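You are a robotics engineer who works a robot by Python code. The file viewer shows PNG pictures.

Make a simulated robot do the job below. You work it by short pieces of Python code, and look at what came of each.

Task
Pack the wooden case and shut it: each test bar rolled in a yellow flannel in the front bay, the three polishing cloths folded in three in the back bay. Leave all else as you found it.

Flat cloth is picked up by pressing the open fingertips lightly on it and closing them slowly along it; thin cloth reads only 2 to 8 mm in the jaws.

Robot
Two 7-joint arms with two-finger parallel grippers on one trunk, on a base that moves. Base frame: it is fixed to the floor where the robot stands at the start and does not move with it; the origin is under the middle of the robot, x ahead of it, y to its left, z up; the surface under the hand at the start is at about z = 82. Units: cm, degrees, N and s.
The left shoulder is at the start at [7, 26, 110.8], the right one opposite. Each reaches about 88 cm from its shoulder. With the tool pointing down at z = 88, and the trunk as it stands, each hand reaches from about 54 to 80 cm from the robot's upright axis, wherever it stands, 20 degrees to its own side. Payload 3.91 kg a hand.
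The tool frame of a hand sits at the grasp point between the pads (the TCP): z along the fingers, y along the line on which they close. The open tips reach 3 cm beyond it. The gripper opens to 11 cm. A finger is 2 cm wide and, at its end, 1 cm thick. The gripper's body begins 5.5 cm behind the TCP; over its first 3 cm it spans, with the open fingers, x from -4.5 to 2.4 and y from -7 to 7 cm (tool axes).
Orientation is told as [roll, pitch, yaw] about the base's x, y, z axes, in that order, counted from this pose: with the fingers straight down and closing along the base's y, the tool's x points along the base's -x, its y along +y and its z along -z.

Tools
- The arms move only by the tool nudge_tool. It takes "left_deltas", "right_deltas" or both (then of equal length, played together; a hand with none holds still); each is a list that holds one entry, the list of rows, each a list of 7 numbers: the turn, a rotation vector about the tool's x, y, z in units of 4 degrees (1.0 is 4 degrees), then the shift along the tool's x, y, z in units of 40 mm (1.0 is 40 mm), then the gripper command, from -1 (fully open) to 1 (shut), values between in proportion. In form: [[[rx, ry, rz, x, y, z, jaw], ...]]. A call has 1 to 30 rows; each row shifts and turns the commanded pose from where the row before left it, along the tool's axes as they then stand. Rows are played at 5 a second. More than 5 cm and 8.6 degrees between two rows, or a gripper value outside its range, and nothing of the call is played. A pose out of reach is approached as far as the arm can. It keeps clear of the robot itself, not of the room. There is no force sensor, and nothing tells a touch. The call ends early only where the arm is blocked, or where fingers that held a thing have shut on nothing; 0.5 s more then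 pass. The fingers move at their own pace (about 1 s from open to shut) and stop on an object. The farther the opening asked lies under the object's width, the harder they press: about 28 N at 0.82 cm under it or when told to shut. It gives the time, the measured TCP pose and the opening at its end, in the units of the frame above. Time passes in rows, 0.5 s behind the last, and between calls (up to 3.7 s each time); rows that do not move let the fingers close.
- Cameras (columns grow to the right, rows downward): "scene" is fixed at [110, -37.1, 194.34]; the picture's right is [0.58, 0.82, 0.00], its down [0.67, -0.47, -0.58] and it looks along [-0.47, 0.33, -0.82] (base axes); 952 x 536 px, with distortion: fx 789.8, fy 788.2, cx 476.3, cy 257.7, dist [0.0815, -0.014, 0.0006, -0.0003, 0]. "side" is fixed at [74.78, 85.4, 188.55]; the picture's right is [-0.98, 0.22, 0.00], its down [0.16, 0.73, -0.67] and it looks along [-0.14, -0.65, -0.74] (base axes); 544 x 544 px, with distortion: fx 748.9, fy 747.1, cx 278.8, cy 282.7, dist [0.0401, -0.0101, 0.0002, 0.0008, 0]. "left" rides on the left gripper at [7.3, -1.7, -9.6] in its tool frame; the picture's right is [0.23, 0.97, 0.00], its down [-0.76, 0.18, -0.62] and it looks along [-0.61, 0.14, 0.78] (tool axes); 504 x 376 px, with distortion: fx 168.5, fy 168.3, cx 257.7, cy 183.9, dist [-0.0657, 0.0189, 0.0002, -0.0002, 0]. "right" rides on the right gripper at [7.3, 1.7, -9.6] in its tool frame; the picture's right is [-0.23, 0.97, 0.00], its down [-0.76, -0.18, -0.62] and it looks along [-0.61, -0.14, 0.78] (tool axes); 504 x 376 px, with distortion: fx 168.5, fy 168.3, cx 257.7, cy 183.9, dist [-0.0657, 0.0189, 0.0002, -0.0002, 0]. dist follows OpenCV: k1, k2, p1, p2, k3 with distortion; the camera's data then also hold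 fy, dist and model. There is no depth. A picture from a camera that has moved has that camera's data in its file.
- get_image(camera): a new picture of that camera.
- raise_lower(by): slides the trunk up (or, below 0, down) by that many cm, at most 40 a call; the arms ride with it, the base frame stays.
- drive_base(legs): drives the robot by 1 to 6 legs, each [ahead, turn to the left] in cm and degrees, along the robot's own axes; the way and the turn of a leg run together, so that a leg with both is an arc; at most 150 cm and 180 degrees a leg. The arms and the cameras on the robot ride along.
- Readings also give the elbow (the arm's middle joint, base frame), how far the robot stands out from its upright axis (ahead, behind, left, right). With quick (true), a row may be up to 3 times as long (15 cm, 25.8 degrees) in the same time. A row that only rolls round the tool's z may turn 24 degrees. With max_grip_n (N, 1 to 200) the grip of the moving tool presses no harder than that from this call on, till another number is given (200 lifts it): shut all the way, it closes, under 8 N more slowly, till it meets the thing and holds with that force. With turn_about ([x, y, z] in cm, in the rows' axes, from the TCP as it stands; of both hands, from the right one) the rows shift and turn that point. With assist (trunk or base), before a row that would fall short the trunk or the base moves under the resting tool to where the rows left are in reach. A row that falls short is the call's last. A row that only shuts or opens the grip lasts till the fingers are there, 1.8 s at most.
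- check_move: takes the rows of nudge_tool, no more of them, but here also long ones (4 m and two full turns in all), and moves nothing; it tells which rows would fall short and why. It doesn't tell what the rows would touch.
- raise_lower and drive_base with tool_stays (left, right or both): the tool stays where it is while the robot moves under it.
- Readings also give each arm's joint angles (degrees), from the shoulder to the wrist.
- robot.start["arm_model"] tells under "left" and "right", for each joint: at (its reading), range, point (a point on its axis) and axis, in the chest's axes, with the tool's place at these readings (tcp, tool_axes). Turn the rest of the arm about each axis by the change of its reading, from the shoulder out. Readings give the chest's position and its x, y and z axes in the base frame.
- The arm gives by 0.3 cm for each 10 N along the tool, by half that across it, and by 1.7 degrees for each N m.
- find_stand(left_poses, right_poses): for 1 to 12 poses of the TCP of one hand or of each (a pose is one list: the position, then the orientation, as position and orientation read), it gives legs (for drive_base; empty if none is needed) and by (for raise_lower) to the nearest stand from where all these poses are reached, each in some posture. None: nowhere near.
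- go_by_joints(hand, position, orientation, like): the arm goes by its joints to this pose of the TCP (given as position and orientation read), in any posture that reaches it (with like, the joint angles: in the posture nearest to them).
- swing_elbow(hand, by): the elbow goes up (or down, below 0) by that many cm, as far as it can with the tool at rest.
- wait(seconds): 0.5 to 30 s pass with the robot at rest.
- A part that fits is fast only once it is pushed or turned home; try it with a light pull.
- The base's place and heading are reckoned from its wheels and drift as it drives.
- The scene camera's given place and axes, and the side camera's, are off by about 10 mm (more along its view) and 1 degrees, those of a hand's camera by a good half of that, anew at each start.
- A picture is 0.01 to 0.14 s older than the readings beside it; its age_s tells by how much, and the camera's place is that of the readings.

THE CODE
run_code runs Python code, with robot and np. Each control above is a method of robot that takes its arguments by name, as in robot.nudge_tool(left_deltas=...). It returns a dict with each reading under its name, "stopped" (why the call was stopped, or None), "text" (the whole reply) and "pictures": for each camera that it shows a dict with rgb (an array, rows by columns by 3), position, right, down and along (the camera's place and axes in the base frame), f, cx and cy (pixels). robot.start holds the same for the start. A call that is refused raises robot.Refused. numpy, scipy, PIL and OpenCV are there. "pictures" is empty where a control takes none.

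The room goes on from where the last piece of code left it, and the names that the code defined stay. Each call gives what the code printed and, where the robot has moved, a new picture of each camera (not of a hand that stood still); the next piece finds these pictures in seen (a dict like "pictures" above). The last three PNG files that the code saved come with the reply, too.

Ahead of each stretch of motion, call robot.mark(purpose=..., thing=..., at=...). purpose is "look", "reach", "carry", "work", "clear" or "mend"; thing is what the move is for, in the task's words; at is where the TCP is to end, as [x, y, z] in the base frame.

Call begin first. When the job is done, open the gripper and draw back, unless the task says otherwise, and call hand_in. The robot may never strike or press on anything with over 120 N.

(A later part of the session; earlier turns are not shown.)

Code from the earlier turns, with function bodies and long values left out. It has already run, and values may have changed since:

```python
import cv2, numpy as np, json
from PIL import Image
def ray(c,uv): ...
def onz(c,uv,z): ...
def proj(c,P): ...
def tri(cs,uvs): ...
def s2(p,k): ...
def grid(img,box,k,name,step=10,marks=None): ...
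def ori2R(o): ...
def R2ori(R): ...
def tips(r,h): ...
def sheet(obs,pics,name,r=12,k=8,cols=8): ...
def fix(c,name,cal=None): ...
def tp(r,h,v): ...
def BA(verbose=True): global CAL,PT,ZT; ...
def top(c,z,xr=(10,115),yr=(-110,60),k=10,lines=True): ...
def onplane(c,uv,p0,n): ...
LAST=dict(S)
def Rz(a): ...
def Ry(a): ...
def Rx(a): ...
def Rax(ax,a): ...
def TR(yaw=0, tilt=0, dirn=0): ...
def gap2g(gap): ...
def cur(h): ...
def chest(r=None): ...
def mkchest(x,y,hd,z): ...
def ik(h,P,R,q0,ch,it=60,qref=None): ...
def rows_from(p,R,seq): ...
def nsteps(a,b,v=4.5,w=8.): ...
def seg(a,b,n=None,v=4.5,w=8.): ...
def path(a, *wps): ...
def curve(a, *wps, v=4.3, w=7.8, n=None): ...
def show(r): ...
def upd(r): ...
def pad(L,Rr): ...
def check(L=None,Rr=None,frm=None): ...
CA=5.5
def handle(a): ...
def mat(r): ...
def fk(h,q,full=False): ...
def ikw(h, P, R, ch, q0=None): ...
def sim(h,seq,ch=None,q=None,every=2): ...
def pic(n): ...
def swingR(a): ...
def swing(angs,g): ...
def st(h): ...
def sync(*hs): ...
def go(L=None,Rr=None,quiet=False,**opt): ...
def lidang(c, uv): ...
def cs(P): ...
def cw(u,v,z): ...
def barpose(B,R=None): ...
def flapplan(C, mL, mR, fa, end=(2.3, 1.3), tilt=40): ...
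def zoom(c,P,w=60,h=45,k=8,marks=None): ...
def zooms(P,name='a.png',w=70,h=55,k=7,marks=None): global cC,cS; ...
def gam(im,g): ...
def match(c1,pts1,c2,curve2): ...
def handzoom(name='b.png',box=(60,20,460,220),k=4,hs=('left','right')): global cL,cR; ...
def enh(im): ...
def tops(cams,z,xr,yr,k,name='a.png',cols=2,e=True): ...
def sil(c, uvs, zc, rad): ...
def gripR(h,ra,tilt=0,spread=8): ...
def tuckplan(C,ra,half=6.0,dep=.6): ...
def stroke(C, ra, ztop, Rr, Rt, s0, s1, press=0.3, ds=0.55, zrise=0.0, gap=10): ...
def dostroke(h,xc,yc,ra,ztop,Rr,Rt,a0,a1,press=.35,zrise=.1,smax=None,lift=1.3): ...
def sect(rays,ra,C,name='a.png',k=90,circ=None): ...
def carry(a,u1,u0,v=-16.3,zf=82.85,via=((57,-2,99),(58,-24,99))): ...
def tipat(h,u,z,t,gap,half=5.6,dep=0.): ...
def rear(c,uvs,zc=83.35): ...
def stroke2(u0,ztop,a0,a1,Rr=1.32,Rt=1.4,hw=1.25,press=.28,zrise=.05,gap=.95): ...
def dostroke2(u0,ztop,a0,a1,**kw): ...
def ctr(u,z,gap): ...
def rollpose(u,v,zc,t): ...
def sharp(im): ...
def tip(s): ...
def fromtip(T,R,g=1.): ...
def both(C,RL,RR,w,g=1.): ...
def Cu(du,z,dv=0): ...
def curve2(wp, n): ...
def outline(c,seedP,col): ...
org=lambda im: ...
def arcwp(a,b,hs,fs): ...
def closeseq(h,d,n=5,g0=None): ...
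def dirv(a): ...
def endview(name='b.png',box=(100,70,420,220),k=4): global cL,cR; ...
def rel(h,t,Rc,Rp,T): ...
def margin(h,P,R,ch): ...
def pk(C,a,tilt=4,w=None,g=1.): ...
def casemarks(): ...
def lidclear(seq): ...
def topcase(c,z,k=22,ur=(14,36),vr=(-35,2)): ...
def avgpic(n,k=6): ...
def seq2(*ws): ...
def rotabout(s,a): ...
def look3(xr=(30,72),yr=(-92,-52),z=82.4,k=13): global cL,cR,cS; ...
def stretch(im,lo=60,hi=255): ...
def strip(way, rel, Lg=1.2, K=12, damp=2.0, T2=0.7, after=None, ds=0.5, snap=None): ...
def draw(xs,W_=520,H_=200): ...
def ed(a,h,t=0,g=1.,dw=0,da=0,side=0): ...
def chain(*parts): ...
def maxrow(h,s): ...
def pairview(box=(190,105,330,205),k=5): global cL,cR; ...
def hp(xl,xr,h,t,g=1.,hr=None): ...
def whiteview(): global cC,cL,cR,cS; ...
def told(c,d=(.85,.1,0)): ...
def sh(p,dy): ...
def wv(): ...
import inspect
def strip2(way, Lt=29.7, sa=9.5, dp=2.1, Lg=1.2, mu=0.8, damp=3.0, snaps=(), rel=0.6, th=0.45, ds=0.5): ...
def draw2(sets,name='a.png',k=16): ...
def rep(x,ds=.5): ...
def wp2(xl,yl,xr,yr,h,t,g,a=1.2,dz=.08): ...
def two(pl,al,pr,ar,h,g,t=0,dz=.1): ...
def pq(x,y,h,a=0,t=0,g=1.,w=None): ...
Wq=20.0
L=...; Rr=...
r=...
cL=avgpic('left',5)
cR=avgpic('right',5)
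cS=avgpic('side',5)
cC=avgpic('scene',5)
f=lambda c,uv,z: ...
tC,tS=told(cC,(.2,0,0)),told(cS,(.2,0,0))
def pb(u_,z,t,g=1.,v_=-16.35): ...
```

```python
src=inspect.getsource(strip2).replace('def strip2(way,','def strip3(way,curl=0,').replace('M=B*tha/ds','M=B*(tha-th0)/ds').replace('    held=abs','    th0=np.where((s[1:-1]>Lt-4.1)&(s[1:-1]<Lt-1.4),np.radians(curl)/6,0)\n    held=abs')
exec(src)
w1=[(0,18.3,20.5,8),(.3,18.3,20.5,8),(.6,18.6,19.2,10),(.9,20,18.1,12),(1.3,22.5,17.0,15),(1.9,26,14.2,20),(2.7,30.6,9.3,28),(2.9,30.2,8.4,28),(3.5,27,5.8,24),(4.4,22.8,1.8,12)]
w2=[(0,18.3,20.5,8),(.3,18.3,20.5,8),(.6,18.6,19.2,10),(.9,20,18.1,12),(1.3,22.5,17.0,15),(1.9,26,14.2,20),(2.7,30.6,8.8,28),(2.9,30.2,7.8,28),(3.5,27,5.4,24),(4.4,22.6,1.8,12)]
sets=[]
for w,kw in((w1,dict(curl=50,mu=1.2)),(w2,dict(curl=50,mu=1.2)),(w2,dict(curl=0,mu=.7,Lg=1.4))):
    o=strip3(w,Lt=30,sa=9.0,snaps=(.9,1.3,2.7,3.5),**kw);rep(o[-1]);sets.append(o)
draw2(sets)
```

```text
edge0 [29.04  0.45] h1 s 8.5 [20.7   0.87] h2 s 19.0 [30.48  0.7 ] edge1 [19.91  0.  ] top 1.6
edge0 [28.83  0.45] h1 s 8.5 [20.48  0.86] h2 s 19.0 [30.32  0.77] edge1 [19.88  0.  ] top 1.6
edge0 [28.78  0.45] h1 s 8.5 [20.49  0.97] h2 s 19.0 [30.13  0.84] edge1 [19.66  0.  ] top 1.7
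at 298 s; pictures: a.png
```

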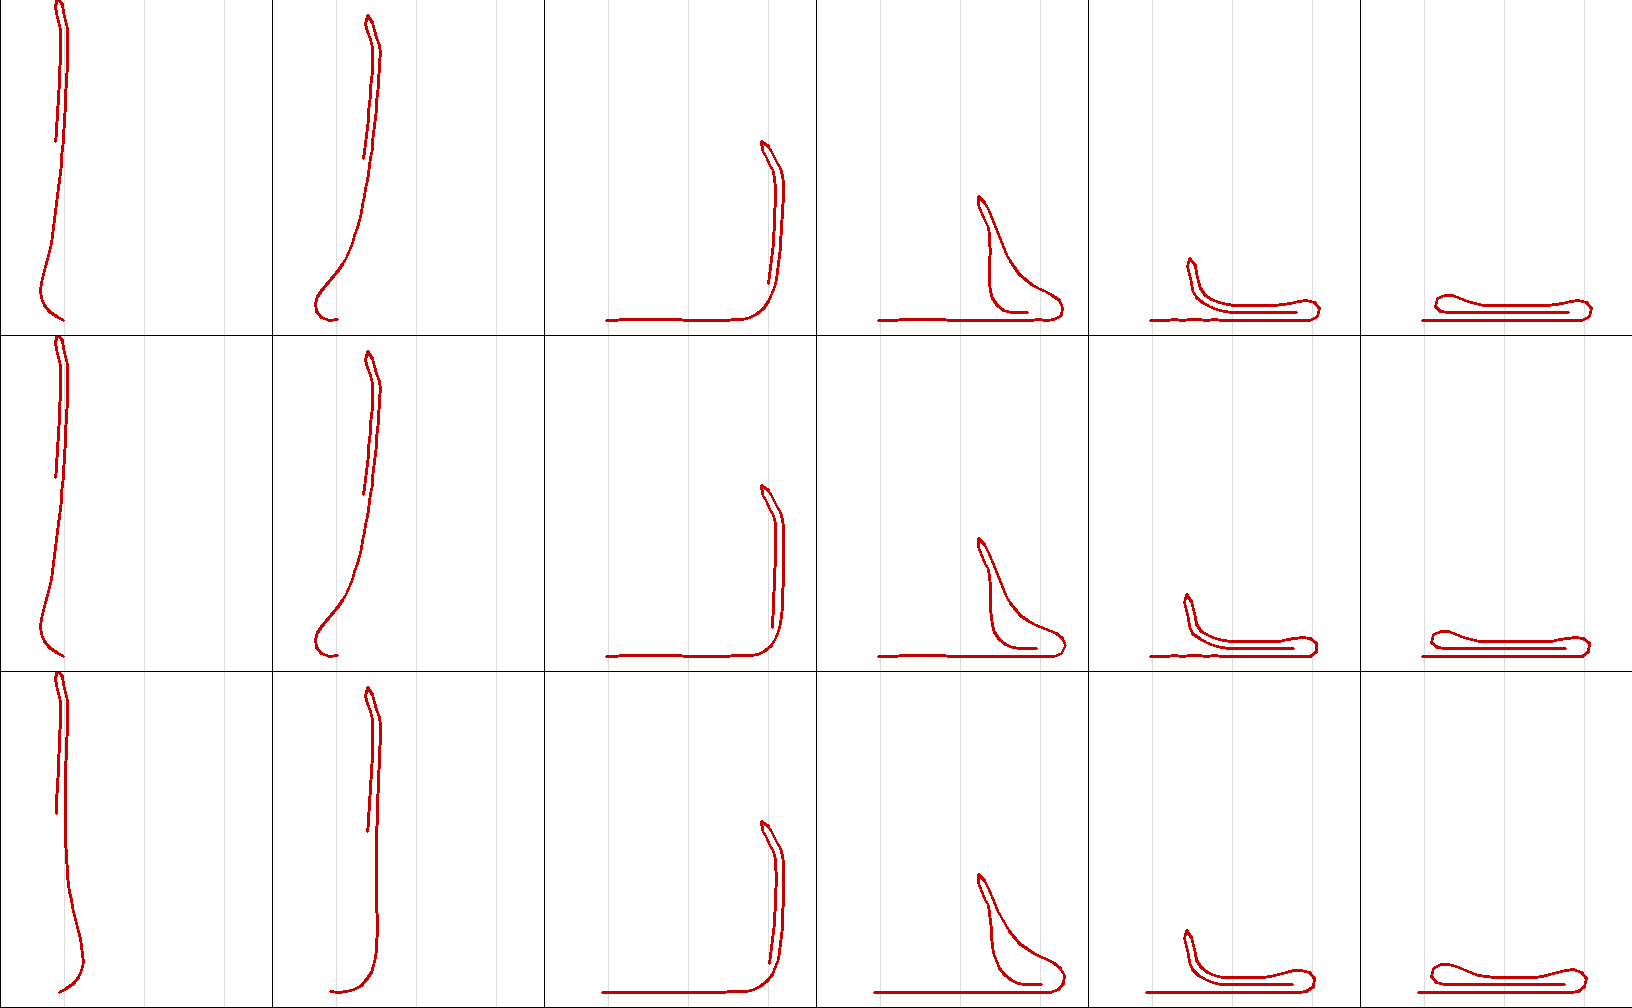

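```python
Z0=84.0
L,Rr=chain(([pb(18.3,Z0+25,2),pb(18.3,Z0+21.5,5),pb(18.5,Z0+19.4,7)],6),([pb(20.2,Z0+18.2,10),pb(24,Z0+17.0,15),pb(27.2,Z0+14.2,21),pb(30.6,Z0+10.0,28)],13))
print(maxrow('left',L),maxrow('right',Rr),lidclear(L),lidclear(Rr));r=check(L,Rr)
def bayview():
    global cL,cR,cS
    cL=avgpic('left',4);cR=avgpic('right',4);cS=avgpic('side',4)
    Image.fromarray(np.hstack([grid(cL['rgb'],(170,30,350,200),5,None,step=20),grid(cR['rgb'],(160,35,340,205),5,None,step=20)])).save('a.png')
    grid(cS['rgb'],(150,90,290,230),7,'b.png')
if 'every row' in r['text']:
    robot.mark(purpose='work',thing='white polishing cloth',at=list(np.round(L[-1][0],1)))
    r=go(L,Rr);bayview()
```

```text
(np.float64(1.7), np.float64(1.6)) (np.float64(1.7), np.float64(1.6)) 2.2 2.2
every row is in reach
left [66.09, -26.84, 96.68] [27.8, 0.2, -84.7] gap 0.23 q [95.4, 19.7, -123.4, 86.5, -44.3, -17.1, 57.6] elb [39.9, -13.4, 132.6]
right [67.99, -46.77, 96.65] [-28.0, -0.3, 95.6] gap 0.23 q [96.1, -5.8, -125.8, 76.8, -56.7, -14.3, 92.9] elb [54.0, -67.6, 133.0]
t 301.8 base [6.48, -58.78, 13.3] chest [6.26, -58.94, 130.84] stopped None
left miss [ 0.07 -0.11  0.03] 0.3 gap 0.23
right miss [ 0.05 -0.13  0.  ] 0.3 gap 0.23
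at 302 s; pictures: scene, right, left, side, a.png, b.png
```

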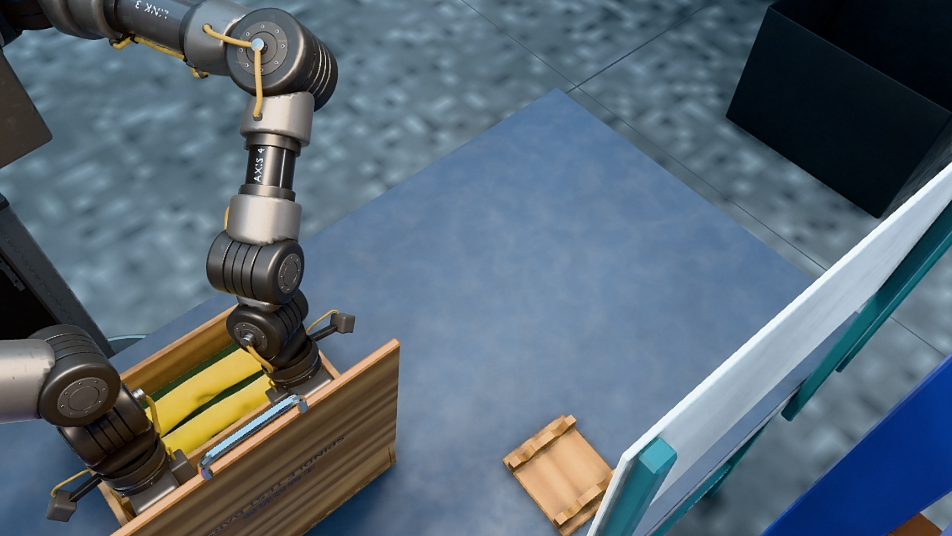

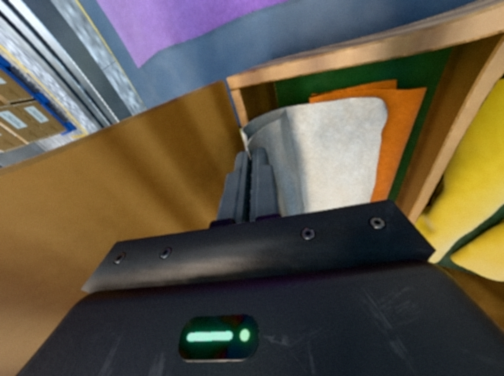

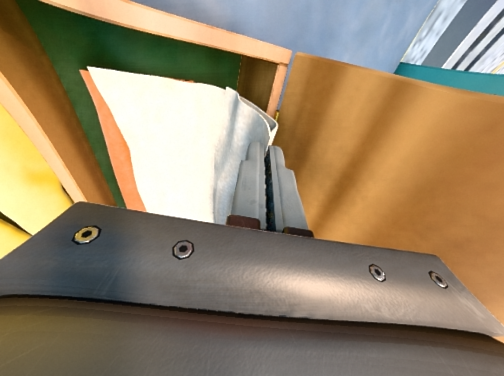

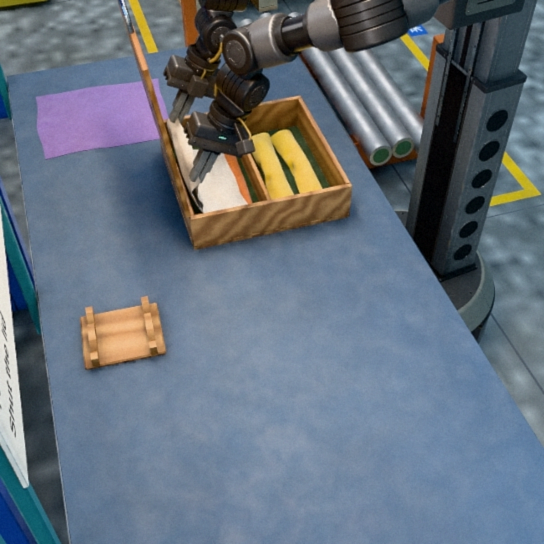

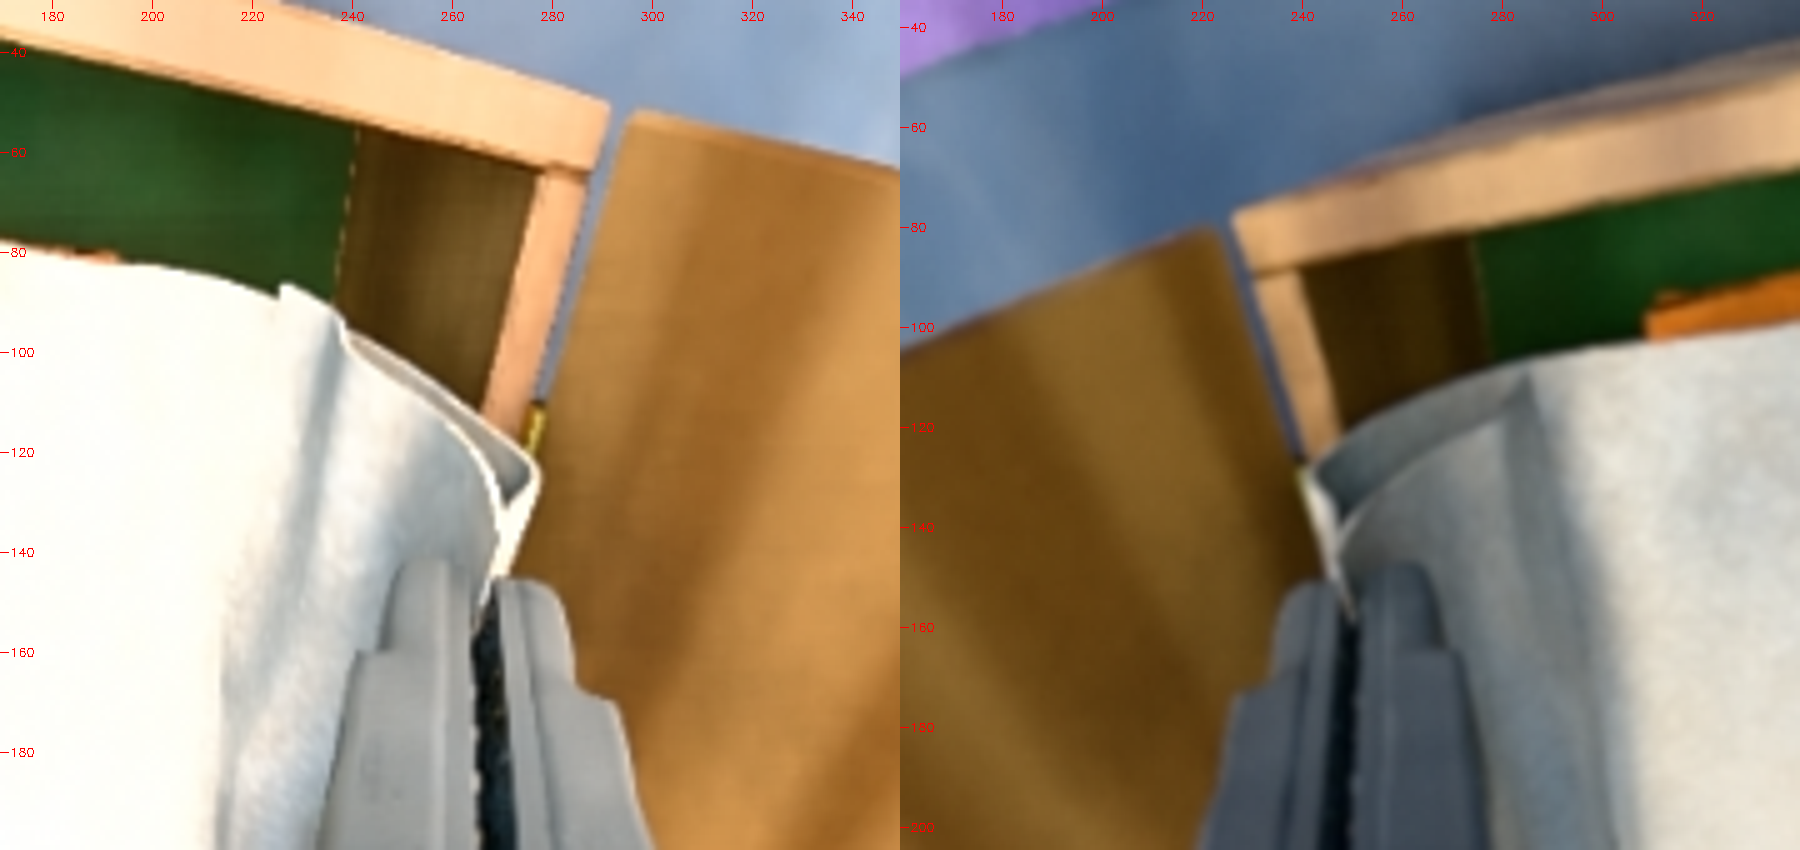

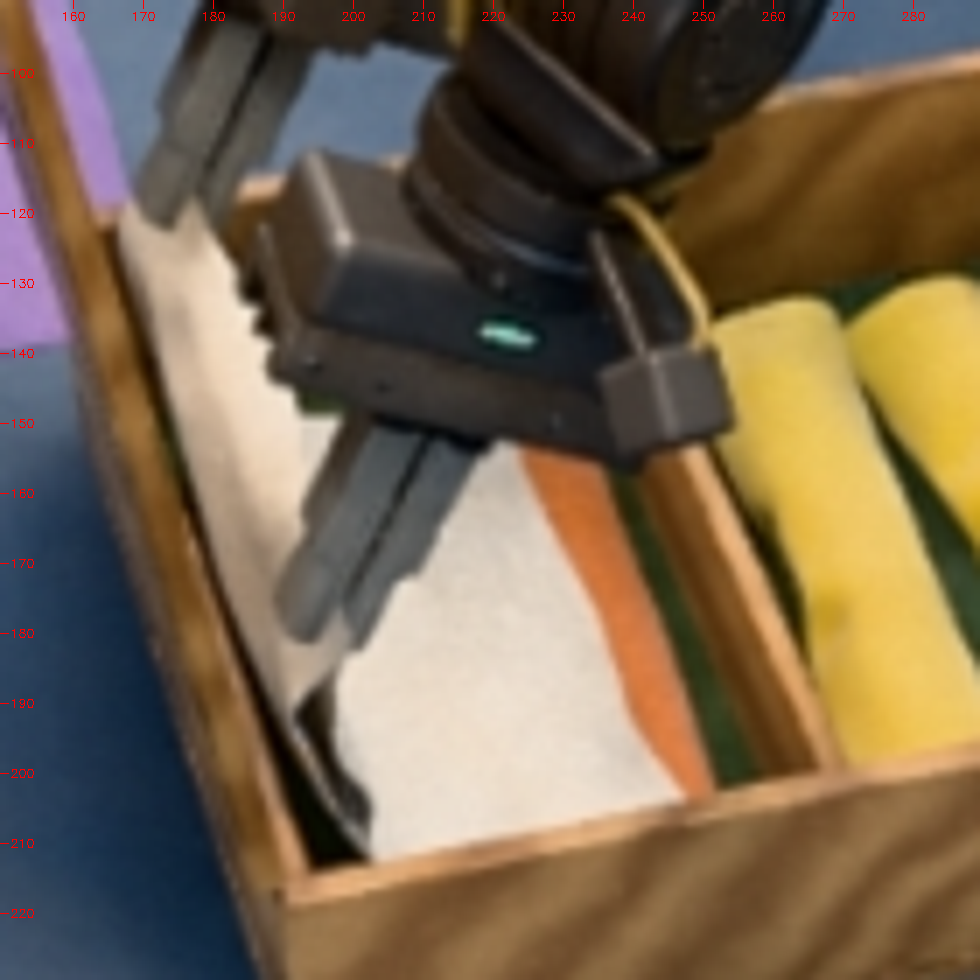

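```python
Image.fromarray(np.hstack([grid(cL['rgb'],(60,50,250,220),5,None,step=20),grid(cR['rgb'],(265,65,450,235),5,None,step=20)])).save('a.png')
Image.fromarray(np.hstack([topcase(cL,84.2,k=22),topcase(cR,84.2,k=22),topcase(told(cS,(.2,0,.4)),84.2,k=22)])).save('b.png')
```

```text
at 302 s; pictures: a.png
```

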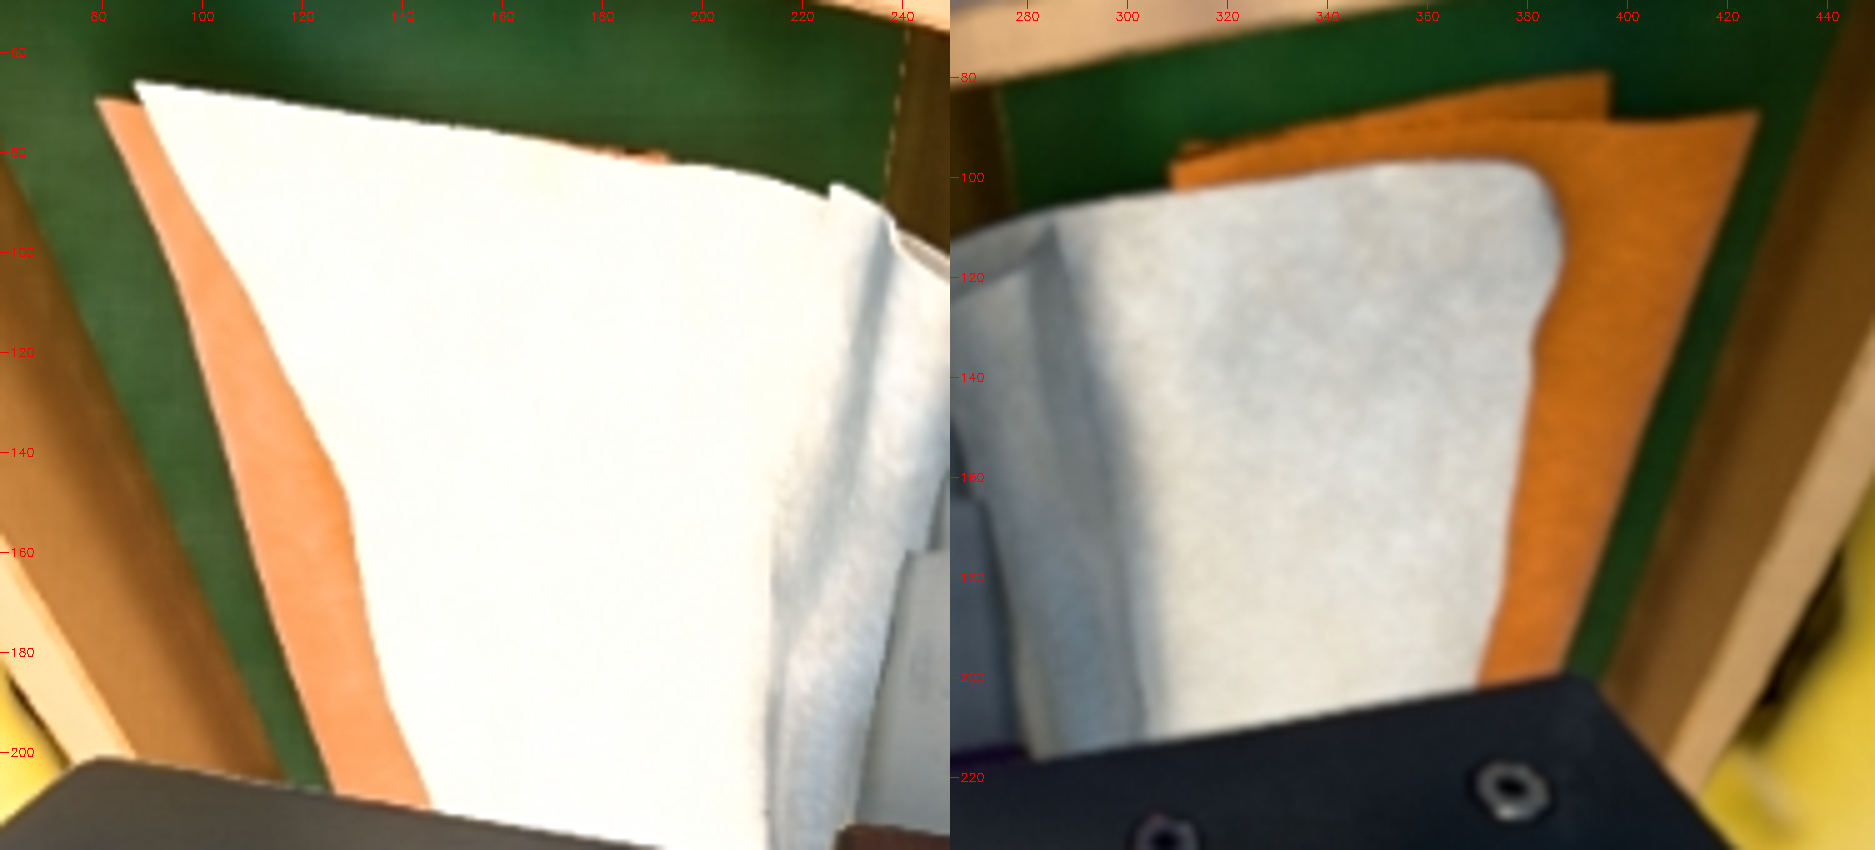

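View b.png

```text
The path b.png is not an absolute path, it should start with `/`. Maybe you meant /b.png?
```

```python
print('L edge',f(cL,[(87,66),(97,88),(112,115),(129,150),(135,183),(145,210)],84.3))
print('L side',f(cL,[(120,70),(160,76),(200,82.5)],84.1))
print('R edge',f(cR,[(378,97),(387,113),(381,133),(375,180),(370,201)],84.4))
print('R side',f(cR,[(360,96),(330,101),(305,103)],84.1))
print('orange L',f(cL,[(79,69),(98,118),(125,207)],83.9),'R',f(cR,[(426,87),(405,145),(388,197)],83.9))
Image.fromarray(np.hstack([topcase(cL,84.2,k=16),topcase(cR,84.2,k=16),topcase(told(cS,(.2,0,.4)),84.2,k=16)])).save('c.png')
```

```text
L edge [[19.63, -3.7, 84.3], [19.78, -5.17, 84.3], [20.24, -7.33, 84.3], [20.83, -10.96, 84.3], [20.53, -15.43, 84.3], [20.75, -20.37, 84.3]]
L side [[21.6, -3.67, 84.1], [24.51, -3.71, 84.1], [28.02, -3.8, 84.1]]
R edge [[21.88, -27.96, 84.4], [20.92, -26.44, 84.4], [21.07, -24.41, 84.4], [20.64, -18.24, 84.4], [20.62, -14.52, 84.4]]
R side [[23.38, -28.11, 84.1], [26.15, -27.88, 84.1], [28.81, -27.91, 84.1]]
orange L [[19.0, -4.06, 83.9], [19.07, -7.8, 83.9], [18.58, -19.58, 83.9]] R [[18.54, -28.27, 83.9], [18.69, -22.85, 83.9], [18.68, -15.26, 83.9]]
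at 302 s; pictures: c.png
```

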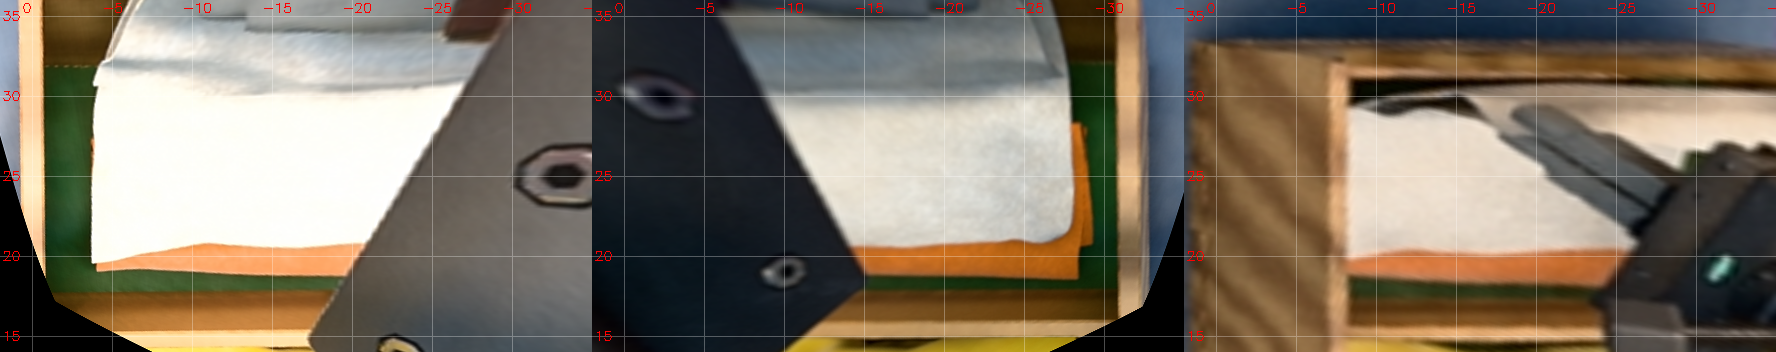

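```python
pre=[(0,18.3,20.5,5),(.3,18.3,20.5,5),(.6,18.5,19.4,7),(.9,20.2,18.2,10),(1.4,24,17,15),(2.0,27.2,14.2,21),(2.7,30.6,10,28),(3.0,30.6,10,28)]
sets=[]
for w in([(3.3,29.8,8.7,27),(3.9,27,6.2,23),(4.8,22.3,1.8,12)],[(3.3,29.6,9.0,27),(3.9,26.6,6.4,23),(4.8,21.9,1.8,10)],[(3.3,29.6,9.0,27),(3.9,26.6,6.4,23),(4.6,22.4,2.6,12),(4.9,22.0,1.3,8)]):
    o=strip3(pre+w,Lt=30,sa=9.0,snaps=(3.0,3.9,4.4),mu=1.2,curl=20);rep(o[-1]);sets.append(o)
draw2(sets)
```

```text
edge0 [28.32  0.45] h1 s 8.5 [20.09  1.01] h2 s 19.5 [30.56  0.76] edge1 [20.6  0. ] top 1.6
edge0 [27.7   0.45] h1 s 8.5 [19.58  1.08] h2 s 20.0 [30.39  0.5 ] edge1 [20.59  0.  ] top 1.5
edge0 [27.73  0.45] h1 s 8.5 [19.71  1.17] h2 s 20.0 [30.45  0.4 ] edge1 [20.59  0.  ] top 1.5
at 302 s; pictures: a.png
```

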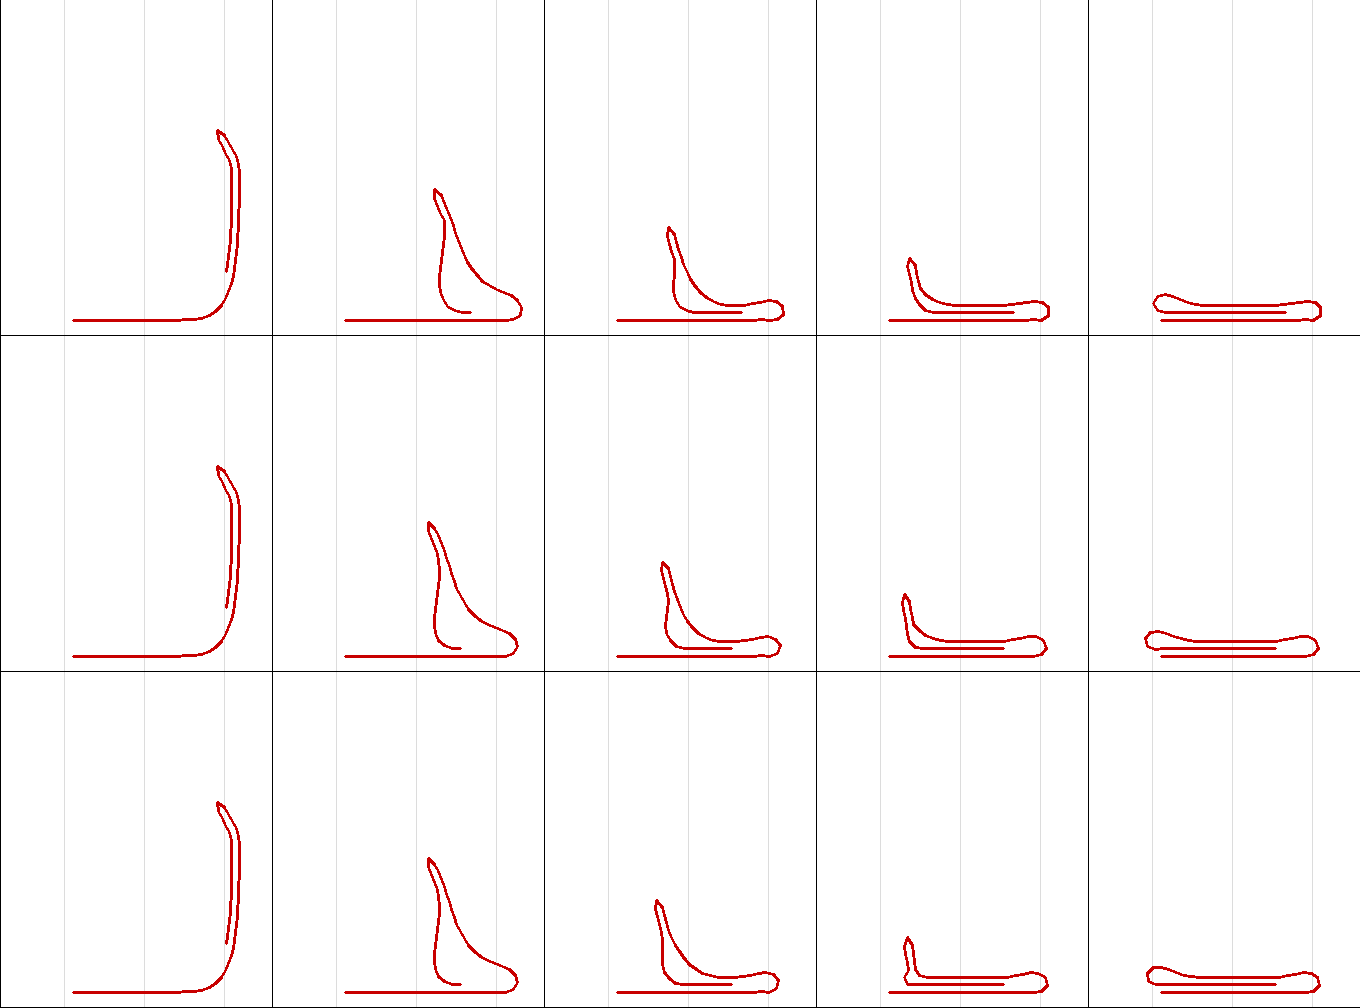

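```python
L,Rr=chain(([pb(29.8,Z0+8.7,27),pb(27,Z0+6.2,23),pb(25.6,Z0+5.0,20)],6))
print(maxrow('left',L),lidclear(L),lidclear(Rr))
robot.mark(purpose='work',thing='white polishing cloth',at=list(np.round(pb(22.3,Z0+1.8,12)[0][0],1)))
r=go(L,Rr)
def bayview(bl=(150,50,340,190),br=(170,55,360,195)):
    global cL,cR,cS
    cL=avgpic('left',4);cR=avgpic('right',4);cS=avgpic('side',4)
    Image.fromarray(np.vstack([grid(gam(cL['rgb'],1.5),bl,6,None,step=20),grid(cR['rgb'],br,6,None,step=20)])).save('a.png')
    grid(cS['rgb'],(150,90,290,230),7,'b.png')
bayview()
```

```text
(np.float64(1.9), np.float64(1.2)) 2.6 2.6
left [61.44, -27.27, 91.85] [19.9, 0.0, -84.7] gap 0.23 q [91.2, 20.1, -123.5, 88.1, -46.9, -15.0, 58.8] elb [39.8, -13.1, 129.9]
right [63.36, -47.15, 91.81] [-20.0, -0.2, 95.5] gap 0.23 q [90.9, -5.6, -124.4, 77.6, -57.3, -12.1, 93.6] elb [54.0, -67.7, 129.7]
t 304.1 base [6.48, -58.78, 13.3] chest [6.22, -58.9, 130.84] stopped None
left miss [ 0.01 -0.1   0.03] 0.2 gap 0.23
right miss [ 0.02 -0.07 -0.01] 0.2 gap 0.23
at 304 s; pictures: scene, right, left, side, a.png, b.png
```

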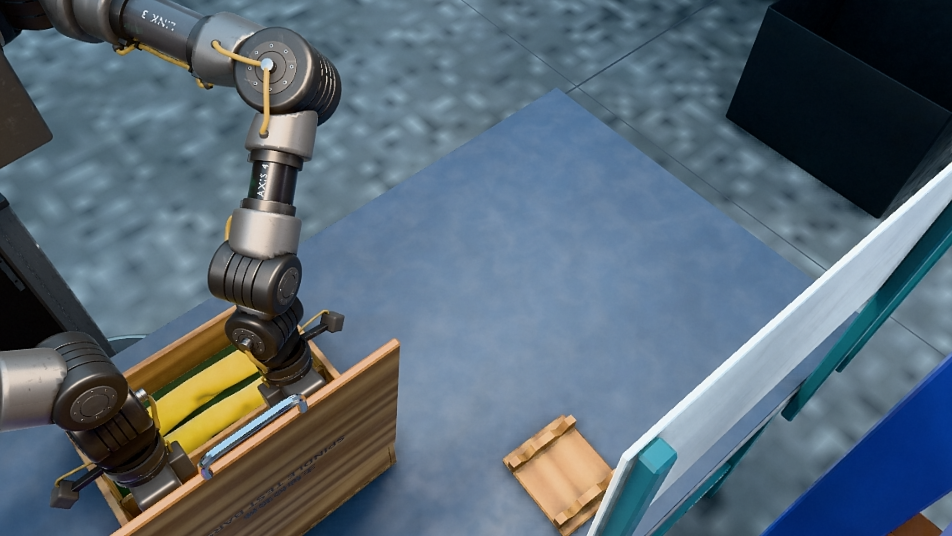

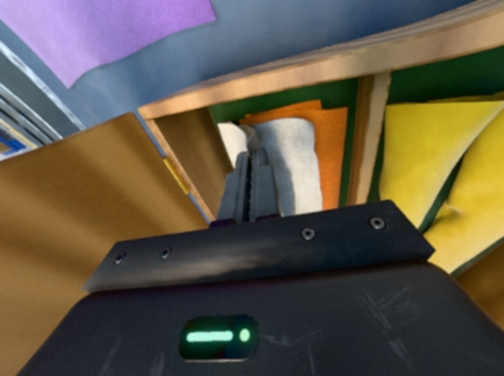

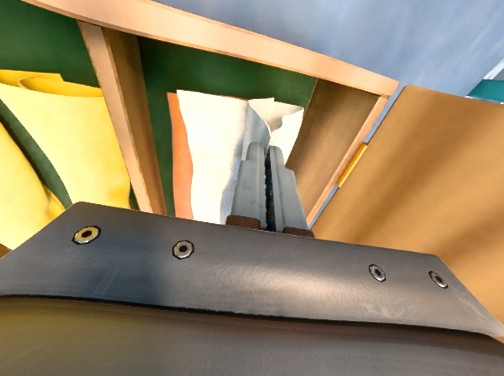

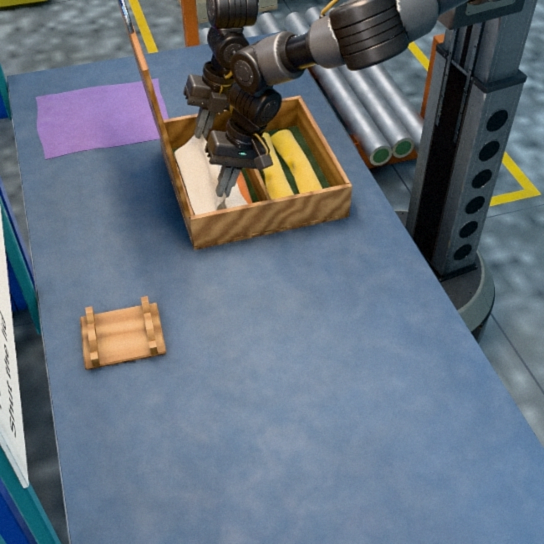

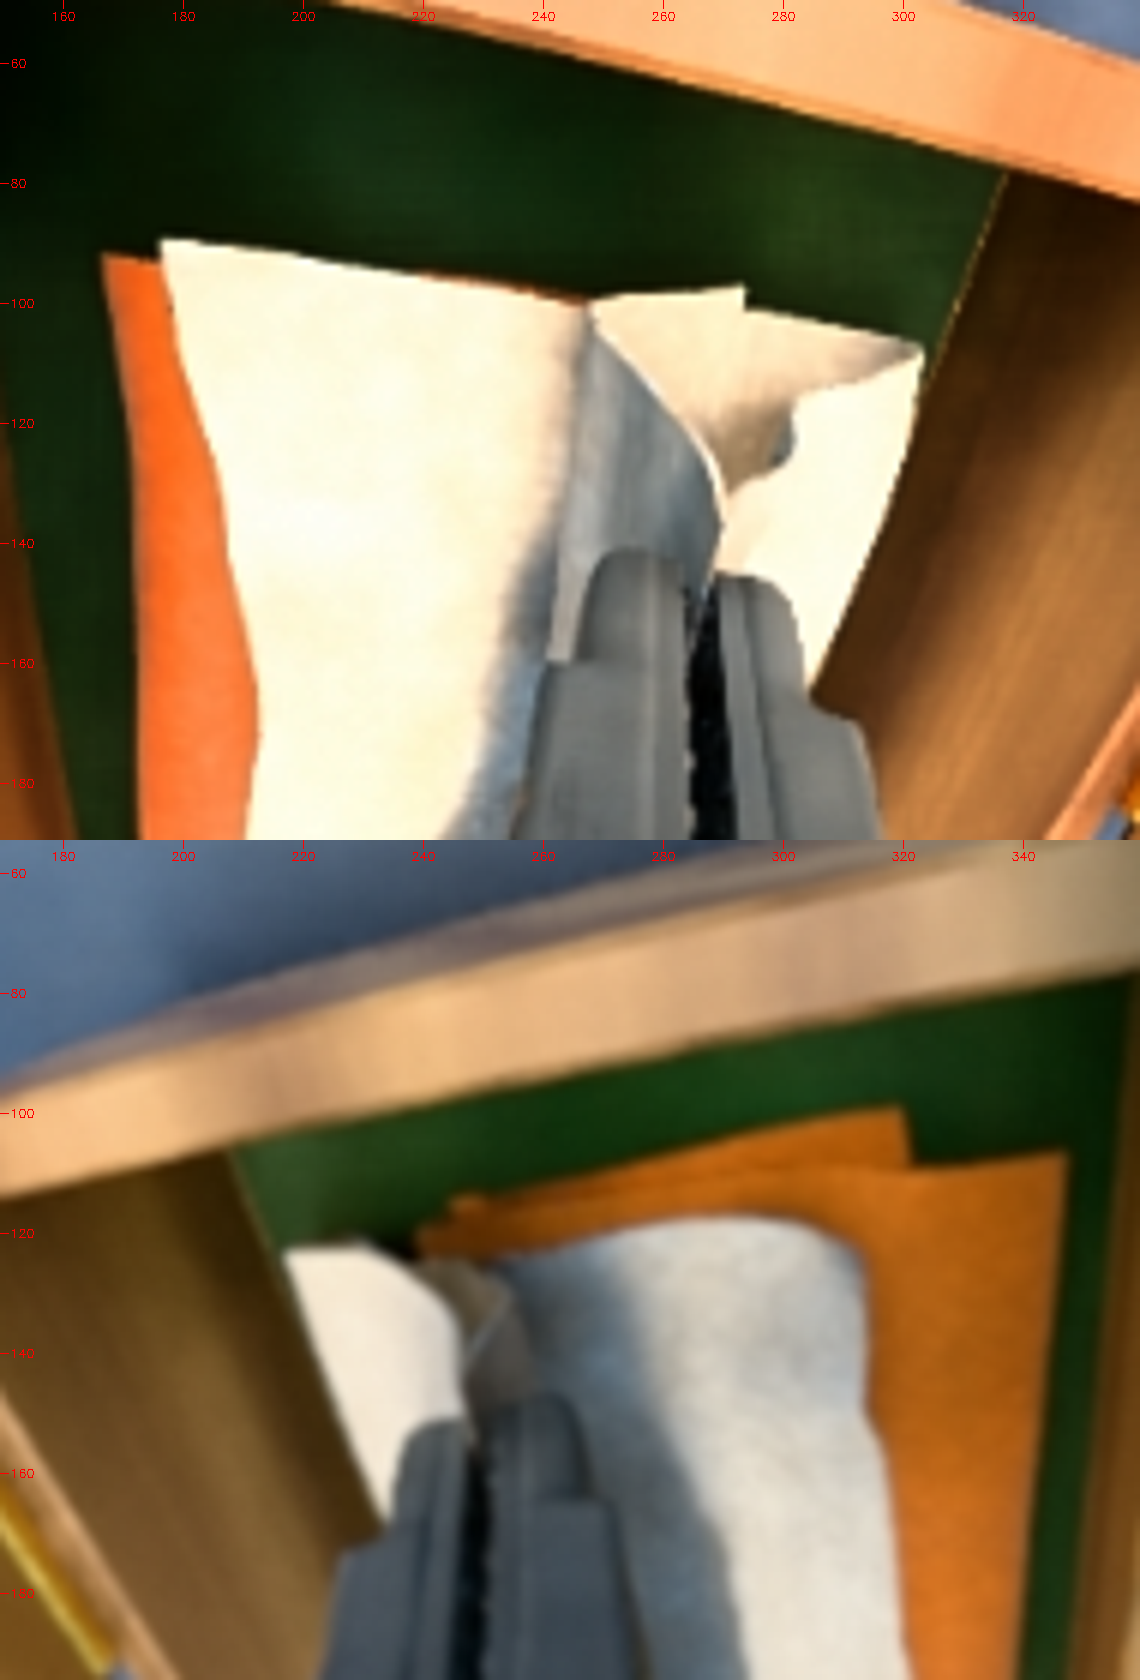

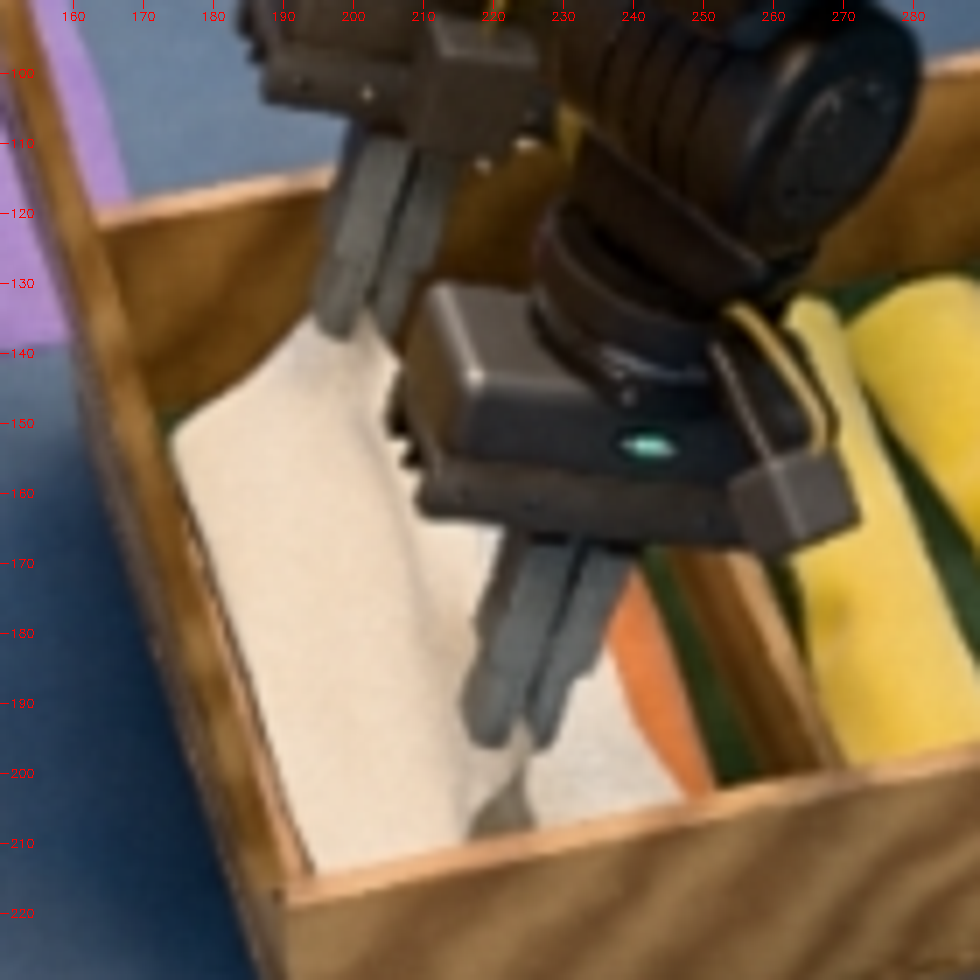

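```python
print('nose',f(cL,[(303,108),(290,155)],84.4),f(cR,[(217,122),(233,165)],84.4),'flap corner',f(cL,[(273.5,97.5)],84.4))
L,Rr=chain(([pb(23.8,Z0+3.3,16),pb(22.2,Z0+1.8,11)],5))
r=go(L,Rr)
bayview((170,60,380,200),(140,60,350,200))
```

```text
nose [[30.96, -3.55, 84.4], [31.56, -8.92, 84.4]] [[31.15, -28.63, 84.4], [31.26, -22.91, 84.4]] flap corner [[27.54, -3.11, 84.4]]
left [58.52, -27.6, 88.81] [10.9, 0.1, -84.6] gap 0.23 q [88.3, 18.5, -123.8, 84.8, -50.1, -8.1, 58.7] elb [40.3, -14.1, 128.2]
right [60.48, -47.51, 88.71] [-11.1, -0.2, 95.5] gap 0.23 q [85.7, -4.6, -120.8, 74.1, -59.1, -7.3, 88.9] elb [54.0, -68.3, 126.7]
t 306.2 base [6.48, -58.78, 13.3] chest [6.22, -58.9, 131.07] stopped None
left miss [ 0.03 -0.15  0.07] 0.2 gap 0.23
right miss [ 0.07 -0.15 -0.03] 0.2 gap 0.23
at 306 s; pictures: scene, right, left, side, a.png, b.png
```

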